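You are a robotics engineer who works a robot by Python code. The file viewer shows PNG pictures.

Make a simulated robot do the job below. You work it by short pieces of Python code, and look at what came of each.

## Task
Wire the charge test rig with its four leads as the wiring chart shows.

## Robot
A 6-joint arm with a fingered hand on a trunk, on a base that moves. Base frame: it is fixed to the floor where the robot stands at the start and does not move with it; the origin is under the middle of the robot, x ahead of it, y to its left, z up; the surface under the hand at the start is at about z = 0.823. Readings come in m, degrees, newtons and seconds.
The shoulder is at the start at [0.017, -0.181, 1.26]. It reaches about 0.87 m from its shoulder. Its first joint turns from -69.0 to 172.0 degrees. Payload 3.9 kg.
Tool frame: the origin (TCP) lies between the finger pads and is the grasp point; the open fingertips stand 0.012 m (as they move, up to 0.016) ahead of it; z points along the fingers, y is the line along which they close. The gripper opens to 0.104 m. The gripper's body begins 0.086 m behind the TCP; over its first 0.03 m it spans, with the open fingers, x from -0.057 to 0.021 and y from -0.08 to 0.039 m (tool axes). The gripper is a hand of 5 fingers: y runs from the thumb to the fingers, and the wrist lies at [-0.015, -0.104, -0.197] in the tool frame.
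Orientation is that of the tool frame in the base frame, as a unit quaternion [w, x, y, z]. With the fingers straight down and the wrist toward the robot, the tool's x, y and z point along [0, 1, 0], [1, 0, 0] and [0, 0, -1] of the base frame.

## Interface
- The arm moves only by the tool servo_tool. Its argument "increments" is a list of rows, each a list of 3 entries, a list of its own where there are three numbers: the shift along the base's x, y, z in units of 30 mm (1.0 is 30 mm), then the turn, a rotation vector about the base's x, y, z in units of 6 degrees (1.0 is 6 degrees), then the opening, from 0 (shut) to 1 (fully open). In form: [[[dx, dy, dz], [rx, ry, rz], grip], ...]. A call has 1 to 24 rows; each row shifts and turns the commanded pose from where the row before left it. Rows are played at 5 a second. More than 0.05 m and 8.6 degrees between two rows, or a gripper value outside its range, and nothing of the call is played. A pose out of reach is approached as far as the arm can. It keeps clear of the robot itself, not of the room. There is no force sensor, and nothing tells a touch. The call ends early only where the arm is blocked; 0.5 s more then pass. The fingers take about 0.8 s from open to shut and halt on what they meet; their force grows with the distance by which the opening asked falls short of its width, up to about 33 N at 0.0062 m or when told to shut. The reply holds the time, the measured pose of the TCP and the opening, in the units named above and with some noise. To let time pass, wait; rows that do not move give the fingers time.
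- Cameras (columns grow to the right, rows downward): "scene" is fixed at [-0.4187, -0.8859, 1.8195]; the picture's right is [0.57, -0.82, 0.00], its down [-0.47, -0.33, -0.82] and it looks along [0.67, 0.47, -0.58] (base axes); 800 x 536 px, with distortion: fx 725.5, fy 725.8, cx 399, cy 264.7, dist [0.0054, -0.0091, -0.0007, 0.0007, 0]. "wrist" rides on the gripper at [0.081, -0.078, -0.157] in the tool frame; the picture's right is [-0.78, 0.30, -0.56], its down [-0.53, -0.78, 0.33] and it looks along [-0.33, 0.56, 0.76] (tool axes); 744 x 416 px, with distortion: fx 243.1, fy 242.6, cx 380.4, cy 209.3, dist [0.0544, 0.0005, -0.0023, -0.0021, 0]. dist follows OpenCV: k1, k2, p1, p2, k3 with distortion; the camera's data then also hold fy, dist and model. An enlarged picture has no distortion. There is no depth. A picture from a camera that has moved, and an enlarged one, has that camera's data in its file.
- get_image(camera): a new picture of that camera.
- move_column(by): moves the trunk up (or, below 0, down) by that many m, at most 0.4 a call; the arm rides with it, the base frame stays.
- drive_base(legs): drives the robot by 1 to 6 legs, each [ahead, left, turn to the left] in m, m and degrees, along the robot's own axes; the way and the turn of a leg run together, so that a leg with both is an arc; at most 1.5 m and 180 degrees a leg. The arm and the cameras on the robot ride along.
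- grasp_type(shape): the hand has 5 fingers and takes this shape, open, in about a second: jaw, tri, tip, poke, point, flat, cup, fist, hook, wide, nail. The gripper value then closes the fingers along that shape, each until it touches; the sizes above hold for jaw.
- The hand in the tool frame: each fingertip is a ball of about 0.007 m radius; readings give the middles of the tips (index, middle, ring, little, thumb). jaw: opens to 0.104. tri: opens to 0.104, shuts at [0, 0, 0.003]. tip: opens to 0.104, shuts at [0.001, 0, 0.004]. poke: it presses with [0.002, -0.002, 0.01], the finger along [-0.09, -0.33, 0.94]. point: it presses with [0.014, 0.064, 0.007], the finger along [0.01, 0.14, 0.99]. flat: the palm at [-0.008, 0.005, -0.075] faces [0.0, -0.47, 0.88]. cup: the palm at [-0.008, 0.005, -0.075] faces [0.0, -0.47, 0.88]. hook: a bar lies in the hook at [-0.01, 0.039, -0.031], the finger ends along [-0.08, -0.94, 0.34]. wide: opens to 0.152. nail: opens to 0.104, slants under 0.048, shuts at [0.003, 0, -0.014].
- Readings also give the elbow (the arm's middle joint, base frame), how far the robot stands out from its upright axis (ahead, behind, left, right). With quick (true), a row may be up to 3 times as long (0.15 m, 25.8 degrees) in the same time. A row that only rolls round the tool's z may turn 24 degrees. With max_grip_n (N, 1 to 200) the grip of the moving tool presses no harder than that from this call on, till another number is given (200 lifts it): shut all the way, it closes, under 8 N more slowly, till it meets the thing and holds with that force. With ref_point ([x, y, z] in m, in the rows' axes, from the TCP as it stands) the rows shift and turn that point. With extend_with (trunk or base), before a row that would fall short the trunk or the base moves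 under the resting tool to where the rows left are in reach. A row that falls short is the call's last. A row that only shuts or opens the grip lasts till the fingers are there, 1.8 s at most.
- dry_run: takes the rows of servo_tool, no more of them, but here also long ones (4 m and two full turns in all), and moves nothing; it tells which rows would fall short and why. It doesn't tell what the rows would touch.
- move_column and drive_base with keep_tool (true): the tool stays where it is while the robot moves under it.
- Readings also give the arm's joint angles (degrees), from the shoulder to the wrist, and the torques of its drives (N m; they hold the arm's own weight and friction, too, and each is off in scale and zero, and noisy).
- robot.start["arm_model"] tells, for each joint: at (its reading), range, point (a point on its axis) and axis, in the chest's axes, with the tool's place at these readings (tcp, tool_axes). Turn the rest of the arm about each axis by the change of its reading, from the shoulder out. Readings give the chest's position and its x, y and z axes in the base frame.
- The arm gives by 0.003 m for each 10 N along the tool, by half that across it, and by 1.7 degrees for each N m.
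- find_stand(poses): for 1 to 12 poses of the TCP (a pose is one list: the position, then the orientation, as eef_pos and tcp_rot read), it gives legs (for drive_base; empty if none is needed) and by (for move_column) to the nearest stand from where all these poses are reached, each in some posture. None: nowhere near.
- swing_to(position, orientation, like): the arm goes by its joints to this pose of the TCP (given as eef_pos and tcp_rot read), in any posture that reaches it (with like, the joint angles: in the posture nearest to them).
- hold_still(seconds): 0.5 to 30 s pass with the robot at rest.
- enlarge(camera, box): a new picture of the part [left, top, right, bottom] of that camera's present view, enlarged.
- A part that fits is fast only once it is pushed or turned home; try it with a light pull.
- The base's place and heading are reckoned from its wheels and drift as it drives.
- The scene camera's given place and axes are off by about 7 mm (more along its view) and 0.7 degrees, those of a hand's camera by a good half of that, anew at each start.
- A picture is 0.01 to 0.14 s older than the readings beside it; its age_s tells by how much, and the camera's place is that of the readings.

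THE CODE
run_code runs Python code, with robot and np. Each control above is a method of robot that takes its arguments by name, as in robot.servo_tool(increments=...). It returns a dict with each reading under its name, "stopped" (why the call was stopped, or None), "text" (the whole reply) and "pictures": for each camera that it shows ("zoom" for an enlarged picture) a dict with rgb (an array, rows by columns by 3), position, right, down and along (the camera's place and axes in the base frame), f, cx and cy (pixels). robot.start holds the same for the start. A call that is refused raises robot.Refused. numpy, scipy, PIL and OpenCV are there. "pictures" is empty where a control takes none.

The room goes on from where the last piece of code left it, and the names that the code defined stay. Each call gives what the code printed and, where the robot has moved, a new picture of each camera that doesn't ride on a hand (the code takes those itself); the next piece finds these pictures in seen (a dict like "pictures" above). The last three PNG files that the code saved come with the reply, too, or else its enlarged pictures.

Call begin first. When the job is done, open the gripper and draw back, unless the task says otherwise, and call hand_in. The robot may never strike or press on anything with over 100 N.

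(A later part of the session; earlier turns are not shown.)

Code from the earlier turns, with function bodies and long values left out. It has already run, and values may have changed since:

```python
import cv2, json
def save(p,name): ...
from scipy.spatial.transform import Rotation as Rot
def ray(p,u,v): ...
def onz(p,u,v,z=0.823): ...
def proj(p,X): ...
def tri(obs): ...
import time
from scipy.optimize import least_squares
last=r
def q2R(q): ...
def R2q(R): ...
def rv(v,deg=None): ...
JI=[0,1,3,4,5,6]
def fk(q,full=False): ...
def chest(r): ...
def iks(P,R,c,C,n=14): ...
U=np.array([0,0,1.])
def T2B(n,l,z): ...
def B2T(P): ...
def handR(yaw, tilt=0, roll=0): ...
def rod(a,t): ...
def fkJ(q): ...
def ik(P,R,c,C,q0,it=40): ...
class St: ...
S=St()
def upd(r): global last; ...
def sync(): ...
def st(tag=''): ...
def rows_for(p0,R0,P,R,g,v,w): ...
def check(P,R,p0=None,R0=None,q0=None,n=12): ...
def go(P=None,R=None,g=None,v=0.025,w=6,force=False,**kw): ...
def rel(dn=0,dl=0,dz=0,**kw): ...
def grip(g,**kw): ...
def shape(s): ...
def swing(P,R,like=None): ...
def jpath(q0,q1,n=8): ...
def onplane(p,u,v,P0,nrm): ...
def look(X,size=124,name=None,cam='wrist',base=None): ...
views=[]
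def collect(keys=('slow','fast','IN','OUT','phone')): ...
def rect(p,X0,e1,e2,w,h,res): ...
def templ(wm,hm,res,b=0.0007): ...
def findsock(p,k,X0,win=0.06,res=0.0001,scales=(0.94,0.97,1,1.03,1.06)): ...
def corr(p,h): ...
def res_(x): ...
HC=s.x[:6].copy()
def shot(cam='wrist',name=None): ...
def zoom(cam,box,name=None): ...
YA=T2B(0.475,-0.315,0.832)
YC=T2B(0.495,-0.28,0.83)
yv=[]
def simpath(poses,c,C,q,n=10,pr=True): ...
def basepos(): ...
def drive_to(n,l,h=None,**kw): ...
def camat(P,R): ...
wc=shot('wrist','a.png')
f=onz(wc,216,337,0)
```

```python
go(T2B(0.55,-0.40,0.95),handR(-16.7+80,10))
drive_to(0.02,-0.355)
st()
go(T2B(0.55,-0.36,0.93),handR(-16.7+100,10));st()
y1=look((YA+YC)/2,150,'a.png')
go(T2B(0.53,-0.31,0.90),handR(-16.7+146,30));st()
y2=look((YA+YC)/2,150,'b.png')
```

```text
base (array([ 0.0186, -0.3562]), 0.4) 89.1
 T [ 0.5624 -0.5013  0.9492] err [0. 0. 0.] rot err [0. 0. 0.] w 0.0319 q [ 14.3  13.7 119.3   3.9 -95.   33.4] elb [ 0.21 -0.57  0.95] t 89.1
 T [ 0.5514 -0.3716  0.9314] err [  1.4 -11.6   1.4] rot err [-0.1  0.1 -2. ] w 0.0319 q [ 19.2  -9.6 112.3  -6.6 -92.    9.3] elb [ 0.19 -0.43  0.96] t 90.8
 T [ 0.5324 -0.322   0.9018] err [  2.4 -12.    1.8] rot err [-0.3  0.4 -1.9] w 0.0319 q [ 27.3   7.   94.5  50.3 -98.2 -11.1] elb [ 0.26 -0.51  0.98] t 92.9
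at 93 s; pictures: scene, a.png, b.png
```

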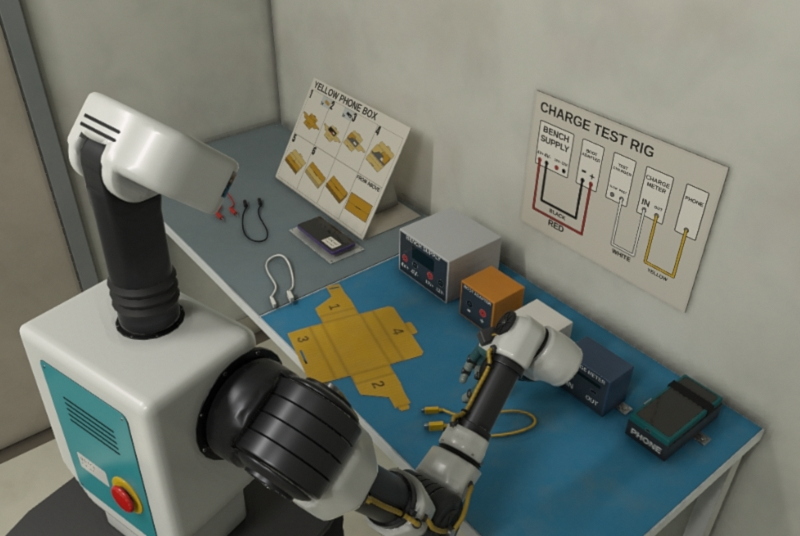

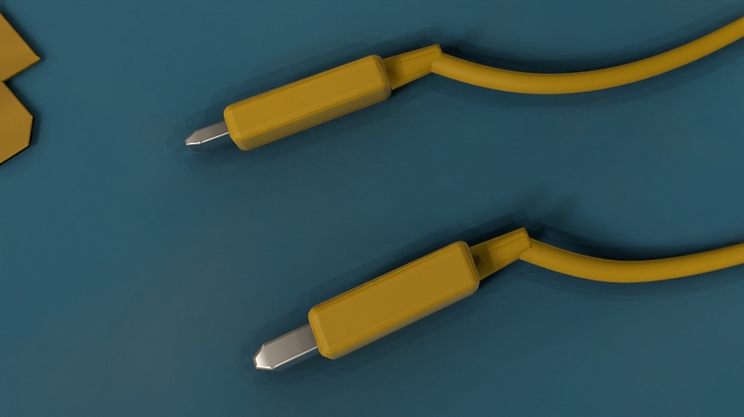

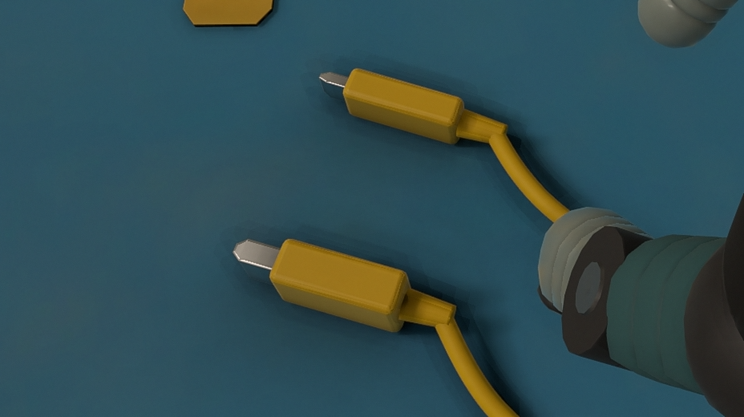

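```python
upd(robot.hold_still(seconds=1));st();print(last['text'])
c,C=chest(last);p,R=fk(S.q);print(B2T(c+C@p))
```

```text
T [ 0.532  -0.322   0.9018] err [  2.  -12.    1.8] rot err [-0.3  0.4 -1.9] w 0.0319 q [ 27.2   7.   94.6  50.3 -98.1 -11. ] elb [ 0.26 -0.51  0.97] t 93.9
time_s: 93.9
eef_pos: [0.417, -0.4613, 0.9018]
tcp_rot: [-0.235, 0.429, 0.865, 0.112]
grip_width: 0.0319
shape: tip
fingertips: [[0.0001, 0.0226, 0.0037], [-0.0078, -0.0039, -0.0469], [-0.0255, -0.0069, -0.0546], [-0.0368, -0.0079, -0.0621], [0.0001, -0.0238, 0.0038]]
joint angles: [27.2, 7.0, 0.0, 94.6, 50.3, -98.1, -11.0]
joint torques: [14.62, 1.17, 0.39, 6.55, 0.22, 0.49, -0.04]
elbow: [0.1037, -0.5671, 0.9747]
trunk travel left (down, up): [-0.364, 0.094]
robot x, y, heading: [-0.0844, -0.3464, 0.4]
stands out: [0.578, 0.303, 0.284, 0.321]
chest position: [-0.1063, -0.3471, 1.2607]
chest axes: [[0.9997, 0.0027, -0.0257], [-0.0026, 1.0, 0.0022], [0.0257, -0.0021, 0.9997]]
[ 0.5303 -0.3192  0.9051]
at 94 s; pictures: scene
```

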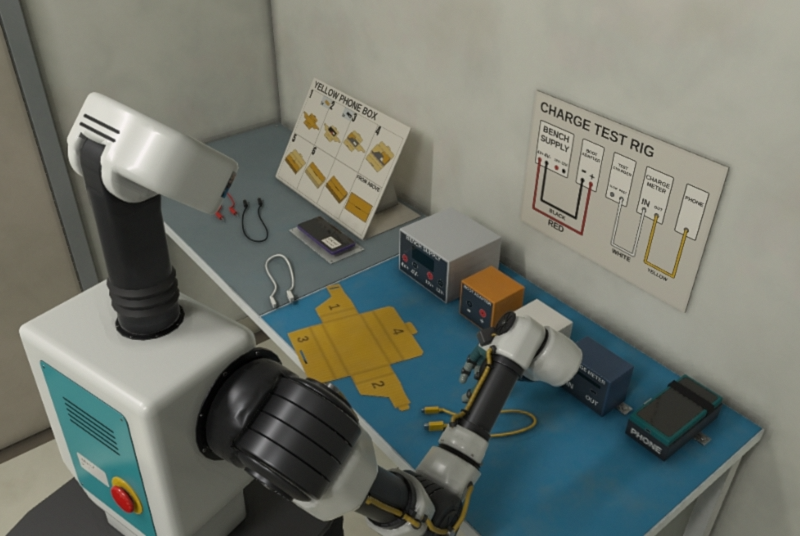

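```python
sync()
def go(P=None,R=None,g=None,v=0.025,w=6,force=False,tol=0.005,**kw):
    P=S.cp.copy() if P is None else np.array(P,float);R=S.cR.copy() if R is None else R
    if g is not None:S.g=g
    if not force:
        ok,q,z=check(P,R)
        if not ok: raise Exception('out of reach in model %s'%q)
    rows=rows_for(S.cp,S.cR,P,R,S.g,v,w)
    for i in range(0,len(rows),24):
        r=upd(robot.servo_tool(increments=rows[i:i+24],**kw))
        extra=[l for l in r['text'].split('\n') if l.split(':')[0] not in KNOWN]
        if extra:print('NOTE',extra)
        if r['stopped'] or any('short' in l for l in extra): sync();raise Exception('stopped: %s'%r['stopped'])
    S.cp=P;S.cR=R
    if np.linalg.norm(S.p-P)>tol: st('LARGE ERR')
    return True
KNOWN={l.split(':')[0] for l in last['text'].split('\n')}|{'joints allow a turn about the tool\'s z of'}
def cbox(x0,x1,hy,hz,ch):
    V=[]
    for sx,x in((-1,x0),(1,x1)):
        for sy in(-1,1):
            for sz in(-1,1):
                V+=[(x,sy*(hy-ch),sz*(hz-ch)),(x-sx*ch*.3,sy*(hy-ch*.3),sz*(hz-ch*.3)),(x-sx*ch,sy*hy,sz*(hz-ch)),(x-sx*ch,sy*(hy-ch),sz*hz)]
    return np.array(V)
def nose(x0,x1,hy,hz,tl,ty,tz):
    return np.array([(x,sy*a,sz*b) for x,a,b in((x0,hy,hz),(x1-tl,hy,hz),(x1,ty,tz)) for sy in(-1,1) for sz in(-1,1)])
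def usb(hl,hy,hz,nl,ny,nz,tl,ty,tz): return [cbox(-hl,hl,hy,hz,0.001),nose(hl,hl+nl,ny,nz,tl,ty,tz)]
MOD=dict(A=usb(0.0125,0.004,0.008,0.010,0.00225,0.006,0.002,0.0008,0.0045),C=usb(0.0125,0.003,0.006,0.0075,0.00125,0.0042,0.002,0.0004,0.003))
def hull(p,V,X,R):
    uv=proj(p,X+V@R.T).astype(np.float32);idx=cv2.convexHull(uv,returnPoints=False)[:,0];return uv,idx
def overlay(p,items,crop=None,scale=1):
    im=p['rgb'].copy()
    if scale!=1: im=cv2.resize(im,None,fx=scale,fy=scale,interpolation=cv2.INTER_CUBIC)
    for m,X,R in items:
        for V in (MOD[m] if isinstance(m,str) else m):
            uv,idx=hull(p,V,X,R);cv2.polylines(im,[np.round(((uv[idx]+.5)*scale-.5)*16).astype(np.int32)],True,(255,0,255),1,cv2.LINE_AA,4)
    return im
def edgepts(p,parts,X,R,rng,use=(0,),step=5,thr=4):
    img=cv2.GaussianBlur(p['rgb'].astype(np.float32),(0,0),0.8);H,W=img.shape[:2];out=[]
    hs=[hull(p,V,X,R) for V in parts]
    for k in use:
        uv,idx=hs[k];cen=uv[idx].mean(0)
        for i in range(len(idx)):
            a,b=idx[i],idx[(i+1)%len(idx)];d=uv[b]-uv[a];l=np.linalg.norm(d)
            if l<4:continue
            nrm=np.array([d[1],-d[0]])/l
            if nrm@(uv[a]-cen)<0:nrm=-nrm
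            for t in (np.arange(max(1,int(l/step)))+.5)/max(1,int(l/step)):
                q=uv[a]+t*d
                if any(j!=k and cv2.pointPolygonTest(hs[j][0][hs[j][1]],(float(q[0]),float(q[1])),True)>-1.5 for j in range(len(parts))):continue
                s=np.arange(-rng-1,rng+1.01,.5);Q=(q+s[:,None]*nrm).astype(np.float32)
                if Q.min()<0 or Q[:,0].max()>W-1 or Q[:,1].max()>H-1:continue
                c=cv2.remap(img,Q[None,:,0],Q[None,:,1],cv2.INTER_LINEAR)[0]
                f=FEAT(c);g=(f[:-4]-f[4:]) if k==0 and FEAT is not None else np.linalg.norm(c[:-4]-c[4:],axis=1)
                j=np.argmax(g*(1-0.3*np.abs(s[2:-2])/rng))
                if g[j]>thr:out.append((k,a,b,t,q+s[2+j]*nrm,nrm))
    return out
FEAT=lambda c:c[...,0]-c[...,2]
def fitpose(ps,m,X,R,use=(0,),rngs=(14,8,4,3),wp=(0.01,0.3),dims=None,pr=True):
    parts=MOD[m];X0=X.copy();R0=R.copy();x=np.zeros(6)+1e-9
    for rng in rngs:
        E=[edgepts(p,parts,X,R,rng,use) for p in ps]
        M=[(np.array([parts[k][a]*(1-t)+parts[k][b]*t for k,a,b,t,q,n in e]),np.array([o[4] for o in e]),np.array([o[5] for o in e])) for e in E]
        def f(x):
            Xn=X0+R0@x[:3];Rn=R0@rv(x[3:])
            return np.concatenate([((proj(p,Xn+V@Rn.T)-Q)*Nn).sum(1) for p,(V,Q,Nn) in zip(ps,M) if len(V)>1]+[x[:3]/wp[0],x[3:]/wp[1]])
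        s=least_squares(f,x,loss='cauchy',f_scale=max(1,rng/4),x_scale=[.001]*3+[.05]*3);x=s.x;X=X0+R0@x[:3];R=R0@rv(x[3:])
    if pr:print('fit n',len(s.fun)-6,'median px',np.round(np.median(np.abs(s.fun[:-6])),2))
    return X,R
def plugR(yaw,roll=0,pitch=0):
    return rv(U,-16.7+yaw+1e-9)@rv([0,1,0],pitch+1e-9)@rv([1,0,0],roll+1e-9)
def desc(X,R): 
    x=B2T(R[:,0]);y=B2T(R[:,1]);z=B2T(R[:,2])
    return 'T %s yaw %.1f up %.1f roll %.1f'%(B2T(X),np.degrees(np.arctan2(x[1],x[0])),np.degrees(np.arcsin(x[2])),np.degrees(np.arctan2(y[2],z[2])))
XC,e=tri([(y1,307,102),(y2,404,106)]);XA,e2=tri([(y1,394,300),(y2,340,285)]);print(e,e2)
XC,RC=fitpose([y1,y2],'C',XC,plugR(146));XA,RA=fitpose([y1,y2],'A',XA,plugR(146));print(desc(XC,RC));print(desc(XA,RA))
save(overlay(y1,[('C',XC,RC),('A',XA,RA)],scale=1.5),'a.png');save(overlay(y2,[('C',XC,RC),('A',XA,RA)],scale=1.5),'b.png')
```

```text
[0.0007, 0.0007] [0.0006, 0.0006]
fit n 126 median px 0.07
fit n 135 median px 0.09
T [ 0.4946 -0.2779  0.8366] yaw 145.9 up -1.0 roll 4.0
T [ 0.4751 -0.3124  0.8394] yaw 146.8 up 0.1 roll 1.4
at 94 s; pictures: a.png, b.png
```

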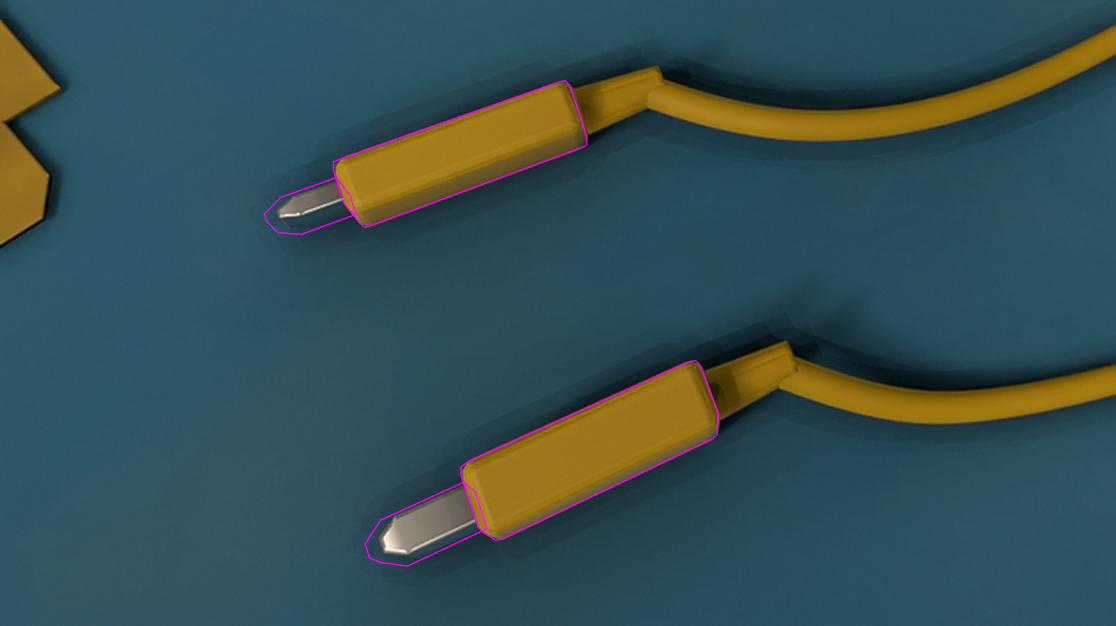

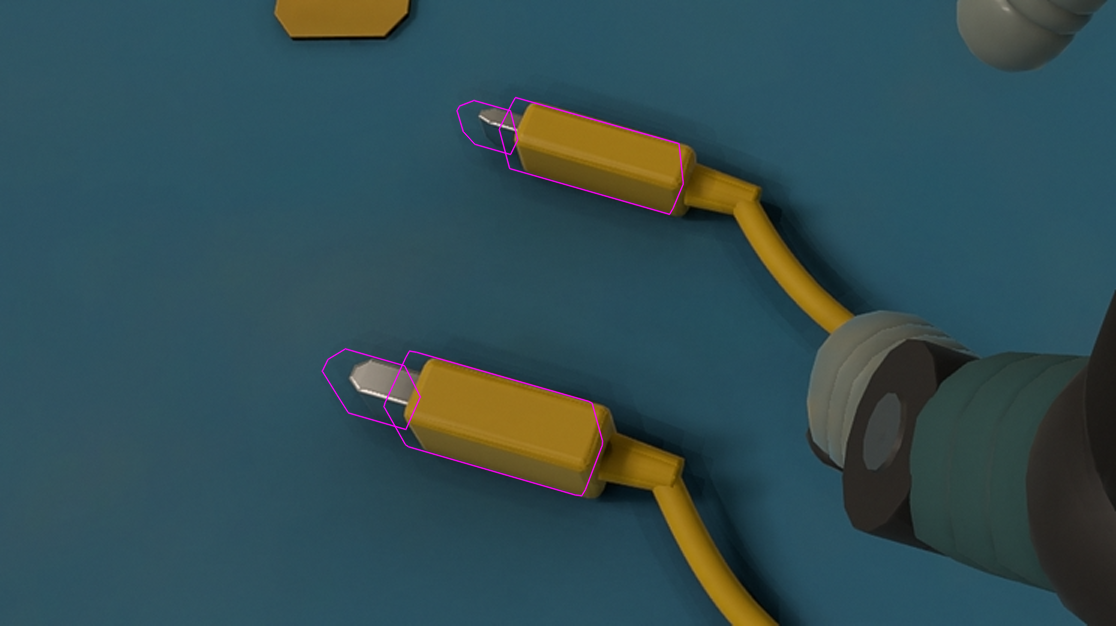

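```python
ZT=0.8245
def fitflat(p,m,X,yaw,roll=0,z=None,rngs=(14,8,4,3),parts=None):
    parts=MOD[m] if parts is None else parts
    R=plugR(yaw,roll);z=ZT-(parts[0]@R.T)[:,2].min() if z is None else z
    o=p['position'];X=o+(X-o)*(z-o[2])/(X[2]-o[2]);x=np.array([X[0],X[1],yaw])
    for rng in rngs:
        e=edgepts(p,parts,np.r_[x[:2],z],plugR(x[2],roll),rng)
        V=np.array([parts[k][a]*(1-t)+parts[k][b]*t for k,a,b,t,q,n in e]);Q=np.array([o[4] for o in e]);Nn=np.array([o[5] for o in e])
        s=least_squares(lambda x:((proj(p,np.r_[x[:2],z]+V@plugR(x[2],roll).T)-Q)*Nn).sum(1),x,loss='cauchy',f_scale=max(1,rng/4),x_scale=[.001,.001,2]);x=s.x
    return np.r_[x[:2],z],plugR(x[2],roll),x[2],np.median(np.abs(s.fun)),e
def fitdims(m,ps,X0,d0):
    d=np.array(d0)
    for it in range(3):
        parts=[cbox(-d[0],d[0],d[1],d[2],0.001),MOD[m][1]];F=[fitflat(p,m,X,146,parts=parts) for p,X in zip(ps,X0)]
        def f(x):
            V0=cbox(-x[0],x[0],x[1],x[2],0.001);out=[]
            for i,(p,Fi) in enumerate(zip(ps,F)):
                e=Fi[4];V=np.array([V0[a]*(1-t)+V0[b]*t for k,a,b,t,q,n in e]);y=x[3+3*i:6+3*i]
                out.append(((proj(p,np.r_[y[:2],ZT+x[2]]+V@plugR(y[2]).T)-np.array([o[4] for o in e]))*np.array([o[5] for o in e])).sum(1))
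            return np.concatenate(out)
        s=least_squares(f,np.r_[d,np.concatenate([np.r_[Fi[0][:2],Fi[2]] for Fi in F])],loss='cauchy',x_scale=[.001]*3+[.001,.001,2]*len(ps));d=s.x[:3]
    print(m,d*2000,np.median(np.abs(s.fun)),[desc(Fi[0],Fi[1]) for Fi in F]);return d,F
PS=[yv[0],yv[1],y1,y2]
dA,FA=fitdims('A',PS,[onz(p,*uv,0.8325) for p,uv in zip(PS,[(455,155),(463,270),(394,300),(340,285)])],(0.0125,0.004,0.008))
dC,FC=fitdims('C',PS,[onz(p,*uv,0.8305) for p,uv in zip(PS,[(281,292),(282,143),(307,102),(404,106)])],(0.0125,0.003,0.006))
MOD['A']=usb(*dA,0.0095,0.00225,0.006,0.002,0.0008,0.0045);MOD['C']=usb(*dC,0.007,0.00125,0.0042,0.002,0.0004,0.003)
ims=[overlay(p,[('A',a[0],a[1]),('C',c_[0],c_[1])]) for p,a,c_ in zip(PS,FA,FC)]
save(np.vstack([np.hstack(ims[:2]),np.hstack(ims[2:])]),'a.png')
```

```text
A [25.2827  8.6077 15.6948] 0.050428173111218944 ['T [ 0.4756 -0.315   0.8324] yaw 146.6 up -0.0 roll 0.0', 'T [ 0.476  -0.315   0.8324] yaw 146.9 up -0.0 roll 0.0', 'T [ 0.4754 -0.3119  0.8324] yaw 146.9 up -0.0 roll 0.0', 'T [ 0.4767 -0.3114  0.8324] yaw 147.0 up -0.0 roll 0.0']
C [25.2104  7.0634 11.2563] 0.09867007705446842 ['T [ 0.4953 -0.2799  0.8302] yaw 145.9 up -0.0 roll 0.0', 'T [ 0.496  -0.28    0.8302] yaw 146.1 up -0.0 roll 0.0', 'T [ 0.4953 -0.2766  0.8302] yaw 146.2 up -0.0 roll 0.0', 'T [ 0.4966 -0.2761  0.8302] yaw 146.1 up -0.0 roll 0.0']
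at 94 s; pictures: a.png
```

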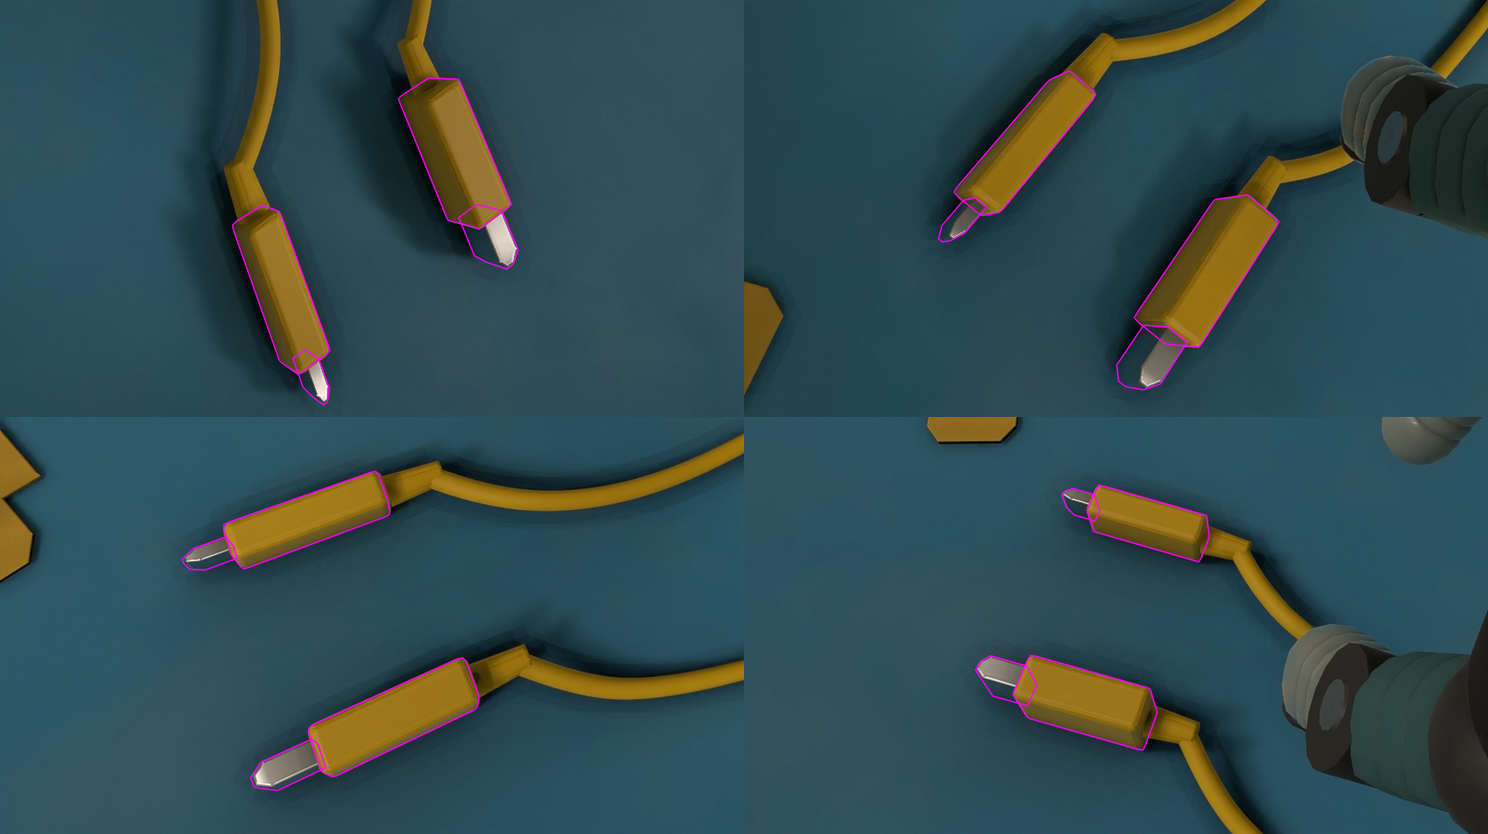

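```python
def force(tq0):
    c,C=chest(last);J=fkJ(S.q)[2];dt=np.array(last['joint torques'])[JI]-tq0
    return -B2T(C@np.linalg.lstsq(J[:3].T,dt,rcond=None)[0])
def tq(): return np.array(last['joint torques'])[JI]
grip(0.2)
go(T2B(0.53,-0.235,0.87),handR(-16.7+146,35));st()
go(T2B(0.53,-0.235,ZT+0.024),v=0.008);st()
rel(dz=-0.002);t0=tq()
for i in range(14):
    rel(dz=-0.001);F=force(t0);ft=np.array(last['fingertips'])
    print(round((S.cp[2]-ZT)*1000,1),round((S.p[2]-ZT)*1000,1),'F',F.round(1),'tips h',((S.p+ft@S.R.T)[:,2]-ZT).round(4)*1000,last['grip_width'])
    if F[2]>4.5:break
w=look(S.p,200,'a.png');z=look(S.p,133,'b.png',cam='scene')
```

```text
T [ 0.531  -0.2356  0.8721] err [ 1.  -0.6  2.1] rot err [-0.1 -0.4  0.2] w 0.0208 q [ 32.1  -3.9  79.6  43.3 -92.9 -16.7] elb [ 0.27 -0.45  0.99] t 96.4
 T [ 0.5292 -0.2334  0.8478] err [-0.8  1.6 -0.7] rot err [-0.  -0.3  0.3] w 0.0208 q [ 31.6  -3.9  76.4  43.3 -90.3 -19.2] elb [ 0.27 -0.45  0.99] t 97.2
21.0 21.0 F [ 0.4 -1.2  0. ] tips h [17.8 54.5 51.5 52.  18.5] 0.0208
20.0 19.8 F [ 1.   0.6 -0.6] tips h [16.6 53.3 50.3 50.8 17.3] 0.0208
19.0 18.3 F [-0.9 -0.  -0.3] tips h [15.1 51.8 48.8 49.3 15.8] 0.0208
18.0 19.5 F [ 0.9  0.7 -0.3] tips h [16.3 53.  50.  50.5 17. ] 0.0208
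17.0 15.8 F [-0.3 -0.1  0.7] tips h [12.6 49.3 46.3 46.8 13.3] 0.0208
16.0 15.0 F [-0.9  0.2  0.1] tips h [11.8 48.5 45.5 46.  12.5] 0.0208
15.0 14.8 F [-1.2 -0.7  0.3] tips h [11.6 48.3 45.3 45.8 12.3] 0.0208
14.0 13.4 F [0.  0.2 0.4] tips h [10.2 46.9 43.9 44.4 10.9] 0.0208
13.0 12.2 F [-0.9 -0.8  0.6] tips h [ 9.  45.7 42.7 43.2  9.7] 0.0208
12.0 11.0 F [-1.  -0.5  1.2] tips h [ 7.8 44.5 41.5 42.   8.5] 0.0208
11.0 10.7 F [ 0.2 -0.8  1.2] tips h [ 7.5 44.2 41.2 41.7  8.2] 0.0213
10.0 10.4 F [-0.2 -3.5  5.1] tips h [ 7.2 43.9 40.9 41.4  7.9] 0.0214
at 104 s; pictures: scene, a.png, b.png
```

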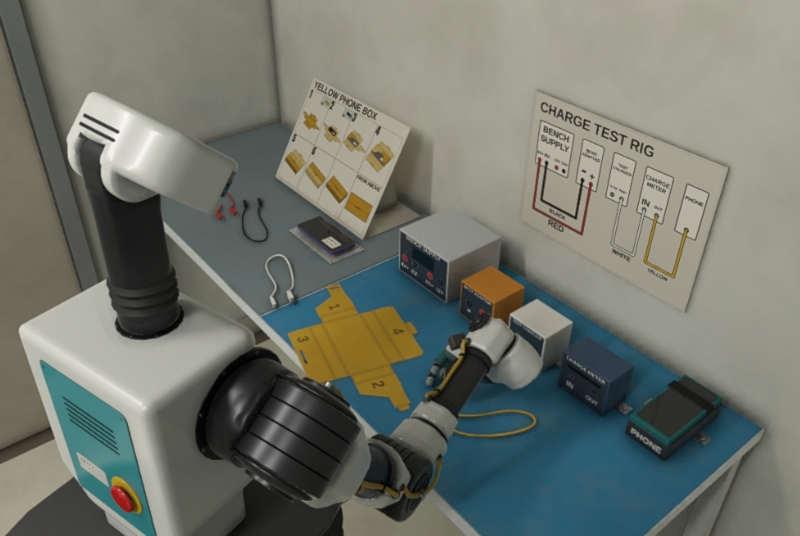

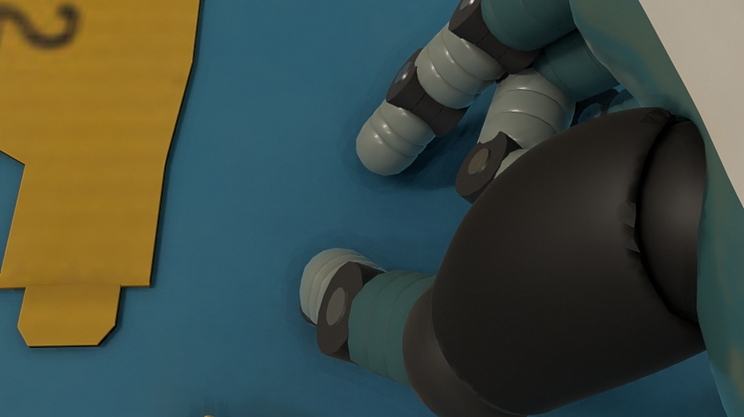

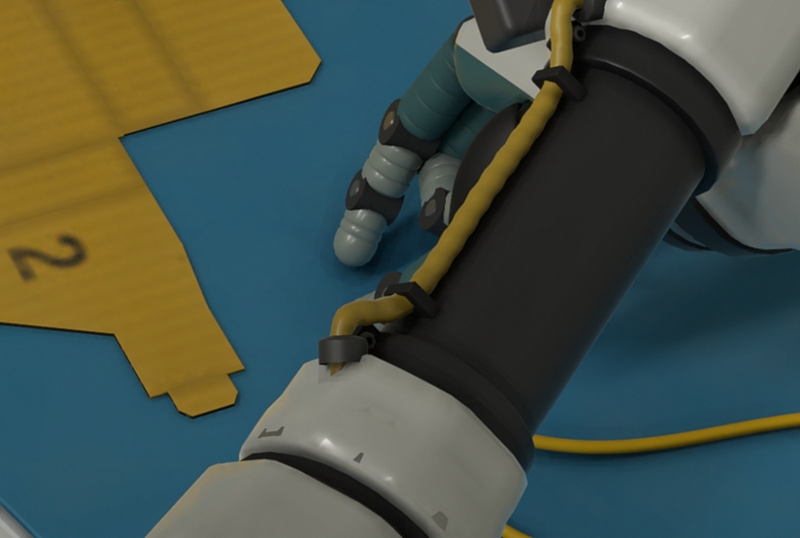

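```python
TIP=np.array([0.0005,0,0.0038])
def graspP(X,R,yaw,tilt,back=0.001,h=0.0118):
    Rh=handR(-16.7+yaw,tilt);P=X-R[:,0]*back-Rh@TIP;P[2]=ZT+h;return P,Rh
def settle(n=3):
    ps=[]
    for i in range(n):
        upd(robot.hold_still(seconds=0.5));ps.append(S.p)
    return np.mean(ps,0)
rel(dz=0.03,v=0.01);grip(0.14)
XC,RC,yawC=FC[3][:3]
P,Rh=graspP(XC,RC,yawC,35)
go(P+U*0.022,Rh,v=0.015);pm=settle();st();print((B2T(pm-S.cp)*1000))
z=look(XC+U*0.004,124);XC,RC,yawC,med,_=fitflat(z,'C',XC,yawC);print(desc(XC,RC),med)
save(overlay(z,[('C',XC,RC)],scale=1.5),'a.png');print(last['fingertips'])
```

```text
T [ 0.4987 -0.277   0.8588] err [-0.8  1.1  0.5] rot err [-0.1 -0.5  0.1] w 0.0151 q [ 23.8   0.4  90.4  47.7 -95.1 -15.3] elb [ 0.24 -0.48  0.96] t 109.2
[-0.8548  1.1146  0.5333]
T [ 0.4964 -0.2766  0.8301] yaw 146.1 up -0.0 roll 0.0 0.06373271549107067
[[0.0004, 0.0141, 0.004], [-0.0084, -0.0045, -0.0465], [-0.0255, -0.0069, -0.0546], [-0.0357, -0.0087, -0.0617], [-0.0001, -0.0162, 0.0028]]
at 109 s; pictures: scene, a.png
```

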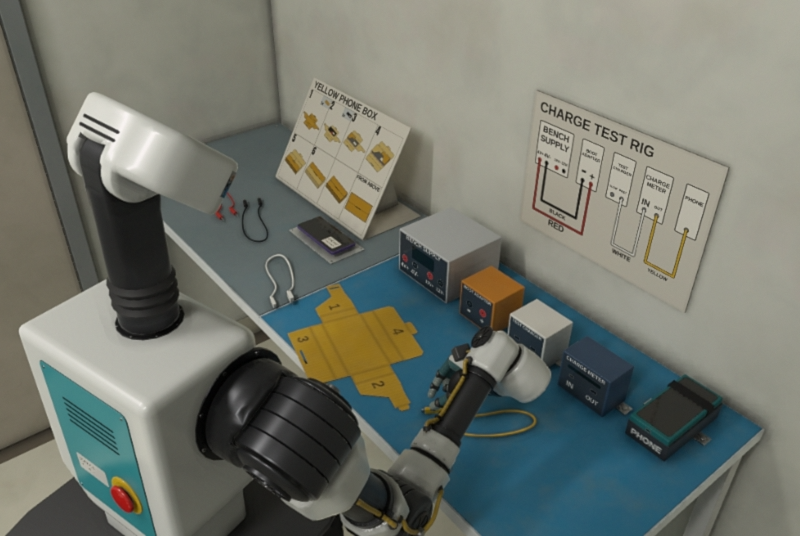

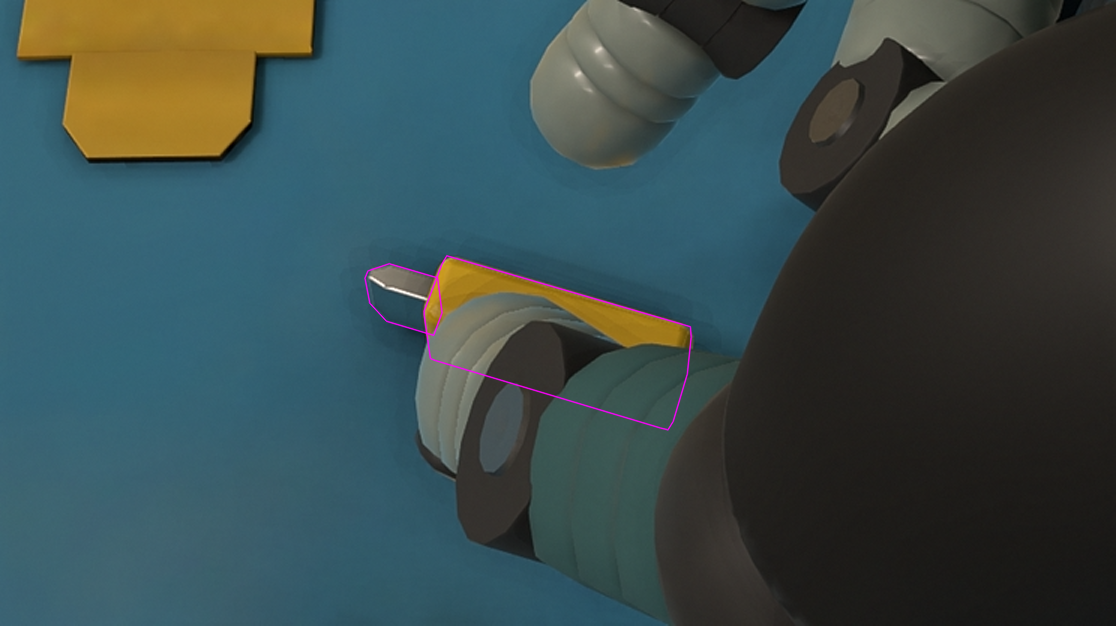

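```python
P,Rh=graspP(XC,RC,yawC,35);P=P+Rh[:,1]*0.0005
off=pm-S.cp
go(P-off+U*0.006,Rh,v=0.006);t0=tq();go(P-off,v=0.002);pm=settle(2);print('err to target',B2T(pm-P)*1000,force(t0))
z=look(XC+U*0.004,124);XC,RC,yawC,med,_=fitflat(z,'C',XC,yawC,rngs=(6,4,3));print(desc(XC,RC),med)
save(overlay(z,[('C',XC,RC)],scale=1.5),'a.png');print(last['fingertips'],'plug in tool',S.R.T@(XC-pm)*1000)
```

```text
err to target [ 0.9942 -1.3933 -1.1   ] [-0.2056 -0.8318  0.5306]
T [ 0.4968 -0.2765  0.8301] yaw 145.9 up -0.0 roll 0.0 0.4661191258372879
[[0.0004, 0.0141, 0.004], [-0.0084, -0.0045, -0.0465], [-0.0255, -0.0069, -0.0546], [-0.0357, -0.0087, -0.0617], [-0.0001, -0.0162, 0.0028]] plug in tool [1.139  0.4178 6.9436]
at 112 s; pictures: scene, a.png
```

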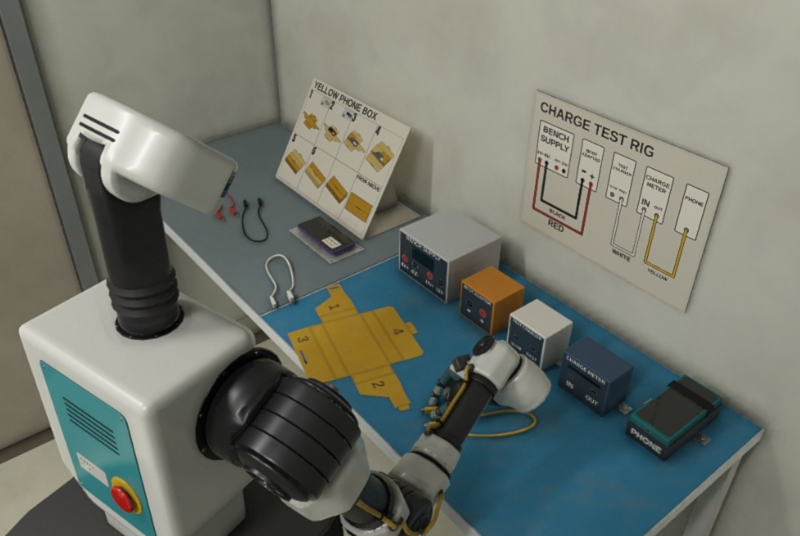

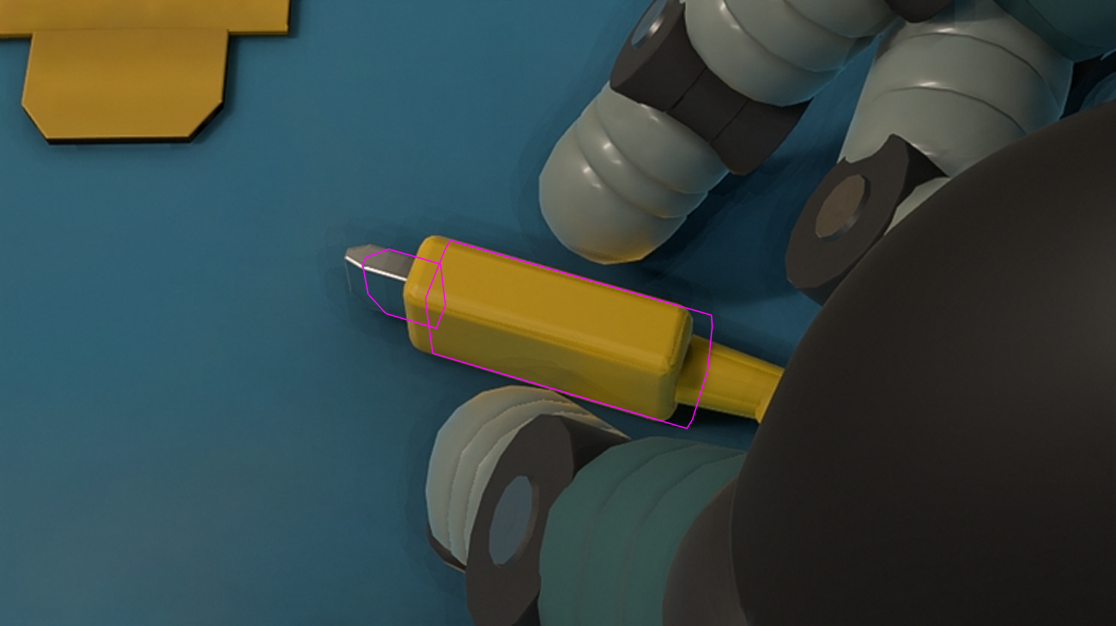

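```python
def inhand(z,m,X,R): return S.R.T@(X-tcp_of(z)[0])
CAMT=np.array([0.081,-0.078,-0.157])
# tool pose from a (corrected) wrist picture
_p=shot('wrist');_Rc=np.stack([_p['right'],_p['down'],_p['along']],1)
_Rs=[];_ts=[]
for v in views:
    p=corr(v['p'],HC);Rc=np.stack([p['right'],p['down'],p['along']],1);_Rs.append(v['tR'].T@Rc);_ts.append(v['tR'].T@(p['position']-v['tp']))
RCT=Rot.from_matrix(np.array(_Rs)).mean().as_matrix();TCT=np.mean(_ts,0);print(TCT,np.std(_ts,0))
def tcp_of(p):
    Rc=np.stack([p['right'],p['down'],p['along']],1);R=Rc@RCT.T;return p['position']-R@TCT,R
def totool(p):
    q=dict(p);q['position']=TCT.copy();q['right'],q['down'],q['along']=RCT.T;return q
XC,RC,yawC,med,_=fitflat(z,'C',XC+RC[:,0]*0.002,yawC,rngs=(10,6,4,3));print(inhand(z,'C',XC,RC)*1000,med)
go(S.cp+RC[:,0]*0.003+U*0.0005,v=0.002);settle(1)
z=look(XC+U*0.004,124);XC,RC,yawC,med,_=fitflat(z,'C',XC,yawC,rngs=(25,14,6,4,3));print(inhand(z,'C',XC,RC)*1000,med)
grip(0.0,max_grip_n=6);print(last['grip_width'],last['fingertips'],force(t0))
z=look(XC+U*0.004,124);save(overlay(z,[('C',XC,RC)],scale=1.5),'a.png')
```

```text
[ 0.0784 -0.0797 -0.1586] [0.0009 0.0008 0.001 ]
[-0.9808  0.5625  7.9253] 0.4851632872303227
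[-3.6542  0.2677  5.4602] 0.4833046416097384
0.0035 [[0.0023, 0.0069, 0.0036], [-0.009, -0.0024, -0.0514], [-0.0248, -0.0069, -0.0595], [-0.0355, -0.008, -0.0663], [-0.0001, -0.0098, 0.0027]] [ 0.4353 -0.1485  0.1613]
at 115 s; pictures: scene, a.png
```

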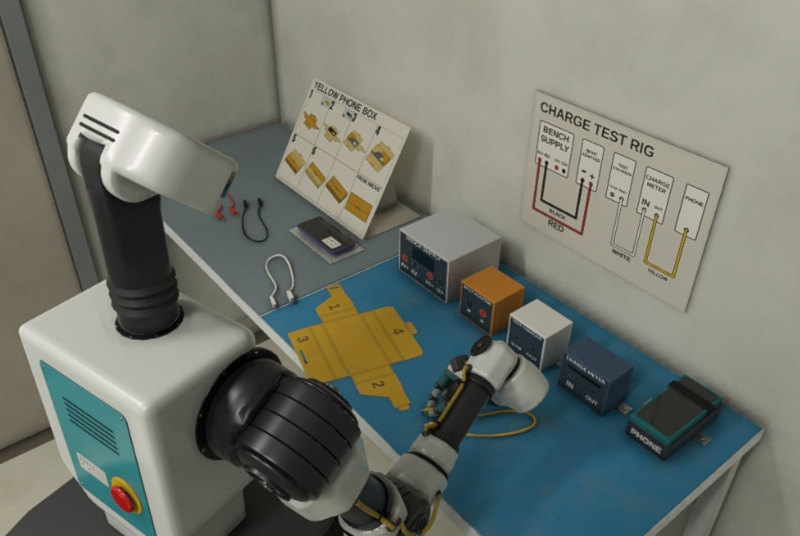

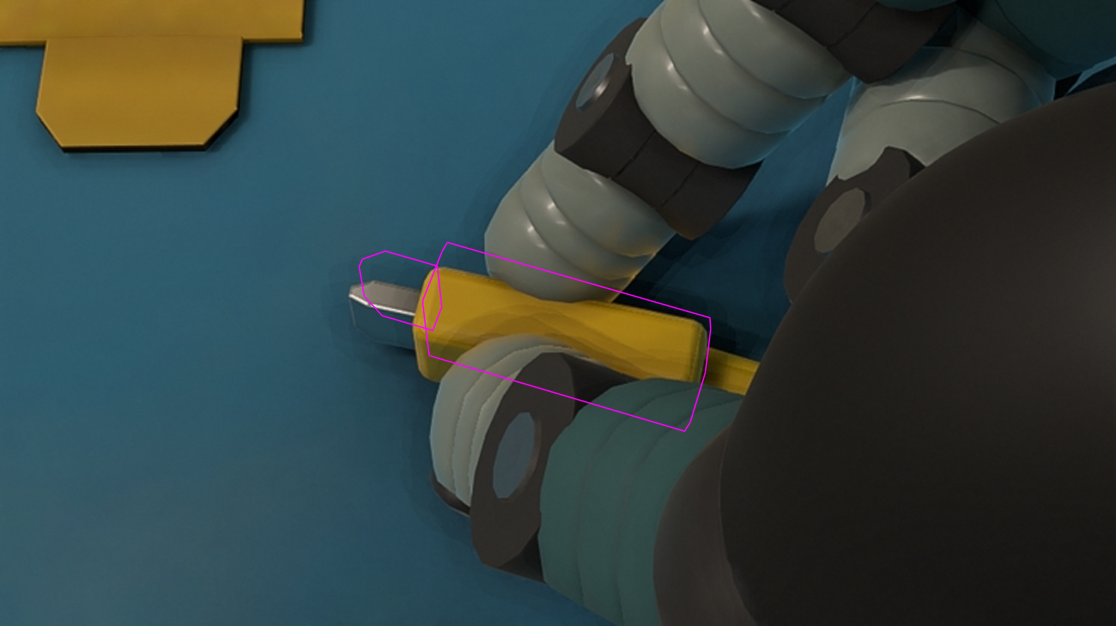

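```python
t=time.time();ps=[shot('wrist') for i in range(10)];print(time.time()-t)
print(np.array([B2T(p['position']) for p in ps])*1000)
Rs=Rot.from_matrix(np.array([np.stack([p['right'],p['down'],p['along']],1) for p in ps]));print(np.degrees((Rs*Rs.mean().inv()).as_rotvec()).std(0))
r=robot.get_image(camera='wrist');print(r.keys())
t=time.time();rr=[robot.hold_still(seconds=0.5) for i in range(6)];print(time.time()-t,np.array([r['eef_pos'] for r in rr]).std(0),[r['time_s'] for r in rr]);upd(rr[-1])
```

```text
6.328835725784302
[[ 472.6713 -357.8952 1011.5338]
 [ 472.6713 -357.8952 1011.5338]
 [ 472.6713 -357.8952 1011.5338]
 [ 472.6713 -357.8952 1011.5338]
 [ 472.6713 -357.8952 1011.5338]
 [ 472.6713 -357.8952 1011.5338]
 [ 472.6713 -357.8952 1011.5338]
 [ 472.6713 -357.8952 1011.5338]
 [ 472.6713 -357.8952 1011.5338]
 [ 472.6713 -357.8952 1011.5338]]
[0. 0. 0.]
dict_keys(['stopped', 'text', 'taken', 'pictures'])
4.65781831741333 [0. 0. 0.] [115.1, 115.6, 116.1, 116.6, 117.1, 117.6]
at 118 s; pictures: scene
```

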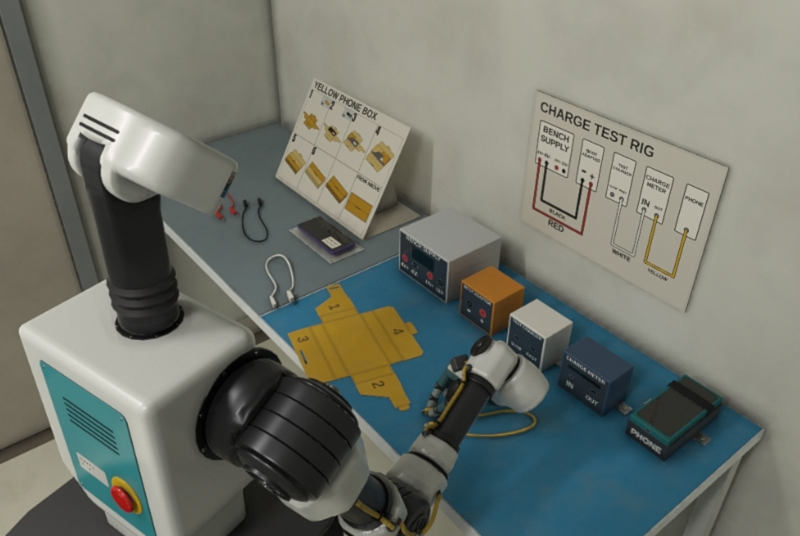

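```python
def handzoom(X=(0.003,0,0.006),size=124):
    p=dict(S0w);u,v=proj(p,np.array(X));h=size*416/744
    return zoom('wrist',[u-size/2,v-h/2,u+size/2,v+h/2])
S0w=totool(shot('wrist'))
hz=handzoom();hzt=totool(hz)
Xt0=S.R.T@(XC-S.p);Rt0=S.R.T@RC
Xt,Rt=fitpose([hzt],'C',np.array([-0.0036,-0.0015,0.0055]),Rt0,rngs=(14,8,4,3),wp=(0.002,0.3))
print(Xt*1000,desc(S.p+S.R@Xt,S.R@Rt))
im=overlay(hzt,[('C',Xt,Rt)],scale=2)
for f_ in np.array(last['fingertips'])[[0,4]]:
    uv=proj(hzt,f_)*2;cv2.circle(im,tuple(int(a) for a in uv),int(2*hzt['f']*0.007/np.linalg.norm(f_-TCT)),(0,255,0),1)
save(im,'a.png')
```

```text
fit n 50 median px 0.46
[-3.7633 -1.4518  5.9584] T [ 0.496  -0.2776  0.8291] yaw 147.5 up -5.5 roll 4.5
at 118 s; pictures: a.png
```

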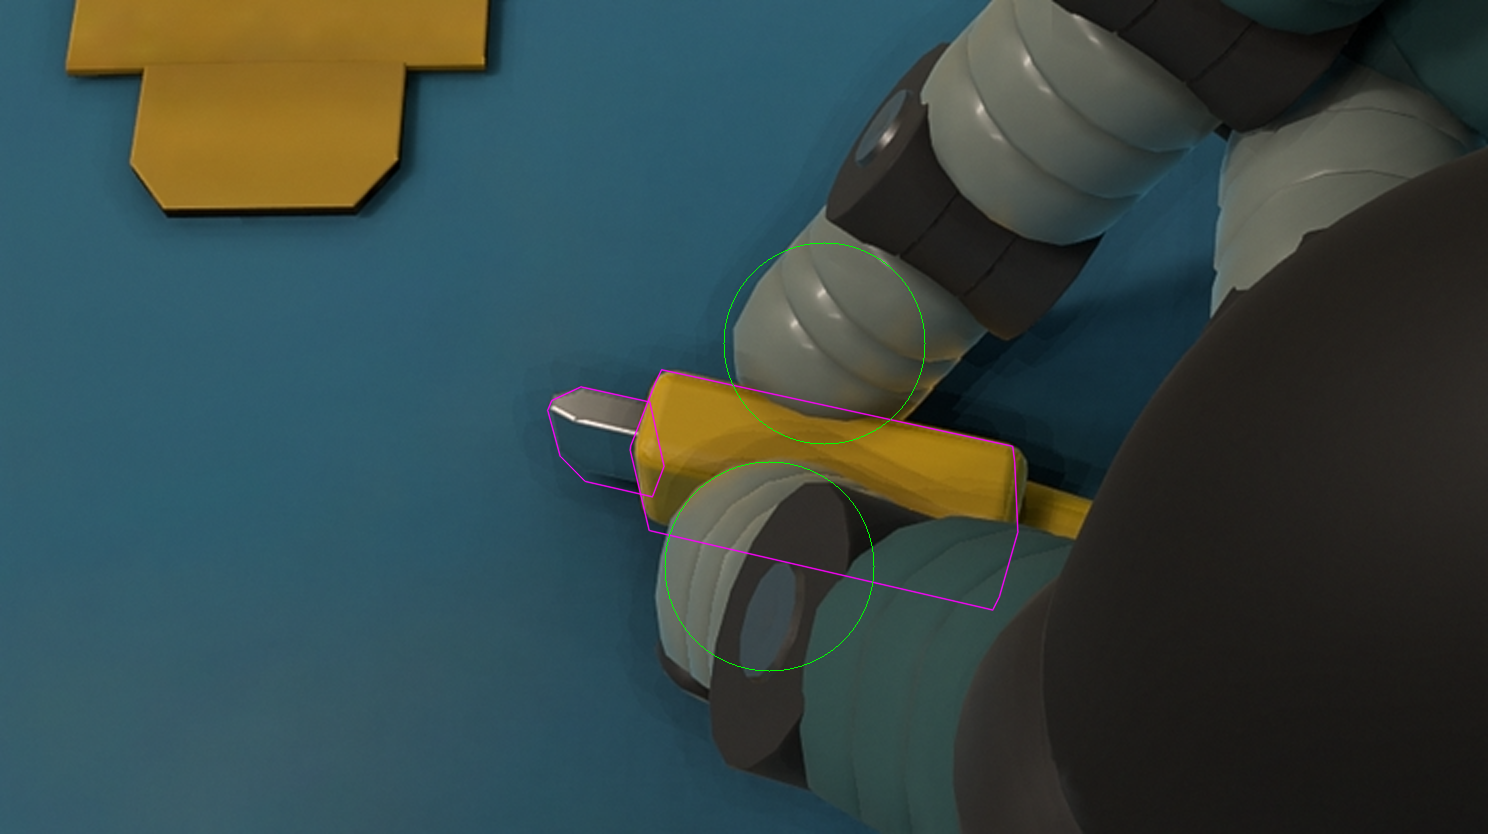

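```python
grip(0.14);t0=tq()
go(S.cp-RC[:,0]*0.0035-S.cR[:,1]*0.001,v=0.002)
for i in range(5):
    rel(dz=-0.0007);F=force(t0);print(round((S.cp[2]-ZT)*1000,1),round((S.p[2]-ZT)*1000,1),F.round(1))
    if F[2]>2.0:break
z=handzoom();XC,RC,yawC,med,_=fitflat(z,'C',XC,yawC,rngs=(25,14,6,4,3));print(inhand(z,'C',XC,RC)*1000,med,yawC,last['fingertips'])
save(overlay(z,[('C',XC,RC)],scale=1.5),'a.png')
```

```text
11.1 11.8 [-1.7 -0.7  1. ]
10.4 11.6 [-1.8 -0.1  1.8]
9.7 11.6 [-1.4  0.3  1.6]
9.0 10.2 [-0.5 -1.8  4.5]
[ 0.981  -0.3964  7.7711] 0.4708374474721468 147.39686120133635 [[0.0009, 0.0149, 0.004], [-0.0078, -0.004, -0.0483], [-0.025, -0.0066, -0.0549], [-0.0379, -0.0072, -0.062], [0.0017, -0.0151, 0.0035]]
at 122 s; pictures: scene, a.png
```

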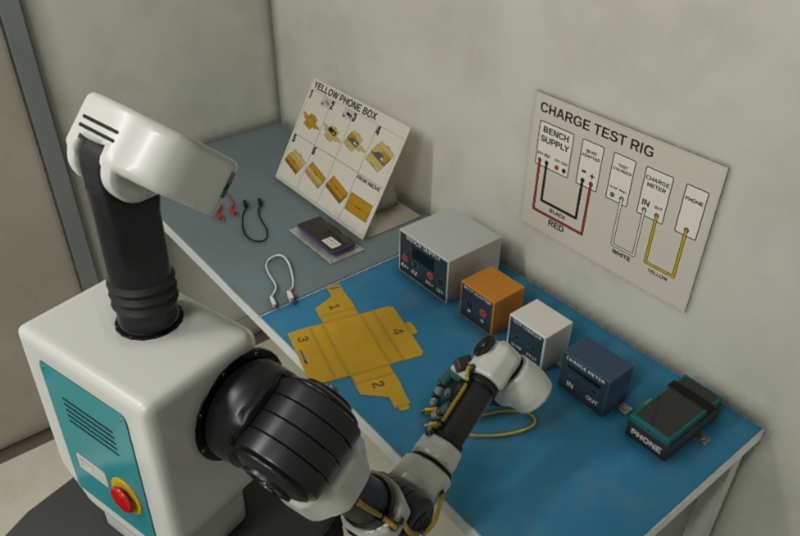

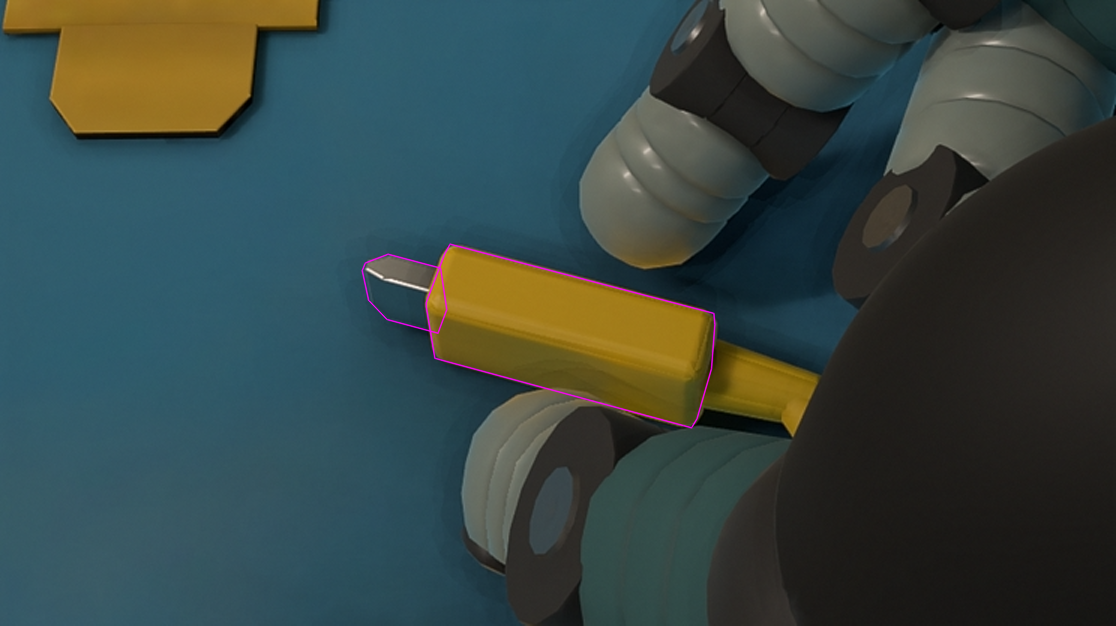

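```python
def show_inhand(m,Xt,Rt,name='a.png',scale=1.5,rngs=(14,8,4,3),wp=(0.002,0.3)):
    hz=handzoom();hzt=totool(hz)
    Xt,Rt=fitpose([hzt],m,Xt,Rt,rngs=rngs,wp=wp)
    print('in tool',Xt*1000,desc(S.p+S.R@Xt,S.R@Rt),last['grip_width'],last['fingertips'][0],last['fingertips'][4])
    save(overlay(hzt,[(m,Xt,Rt)],scale=scale),name);return Xt,Rt
Xt=inhand(z,'C',XC,RC);Rt=S.R.T@RC
grip(0.0,max_grip_n=6);Xt,Rt=show_inhand('C',Xt,Rt,'a.png')
grip(0.0,max_grip_n=18);Xt,Rt=show_inhand('C',Xt,Rt,'b.png')
rel(dz=0.03,v=0.006);Xt,Rt=show_inhand('C',Xt,Rt,'c.png')
```

```text
fit n 62 median px 0.12
in tool [ 0.4552 -0.1798  9.4312] T [ 0.4952 -0.2767  0.8272] yaw 148.8 up 2.9 roll 2.7 0.003 [0.0011, 0.007, 0.0044] [0.0015, -0.0099, 0.0032]
fit n 57 median px 0.4
in tool [0.5287 0.2056 9.2256] T [ 0.4955 -0.2763  0.8272] yaw 147.9 up 2.2 roll 3.7 0.0028 [0.0011, 0.007, 0.0044] [0.002, -0.0084, 0.003]
fit n 63 median px 0.41
in tool [ 0.6975 -0.1011  8.5068] T [ 0.4952 -0.2784  0.8566] yaw 150.8 up 3.8 roll 2.3 0.0015 [0.001, 0.0084, 0.0042] [0.001, -0.0094, 0.0035]
at 125 s; pictures: scene, a.png, b.png, c.png
```

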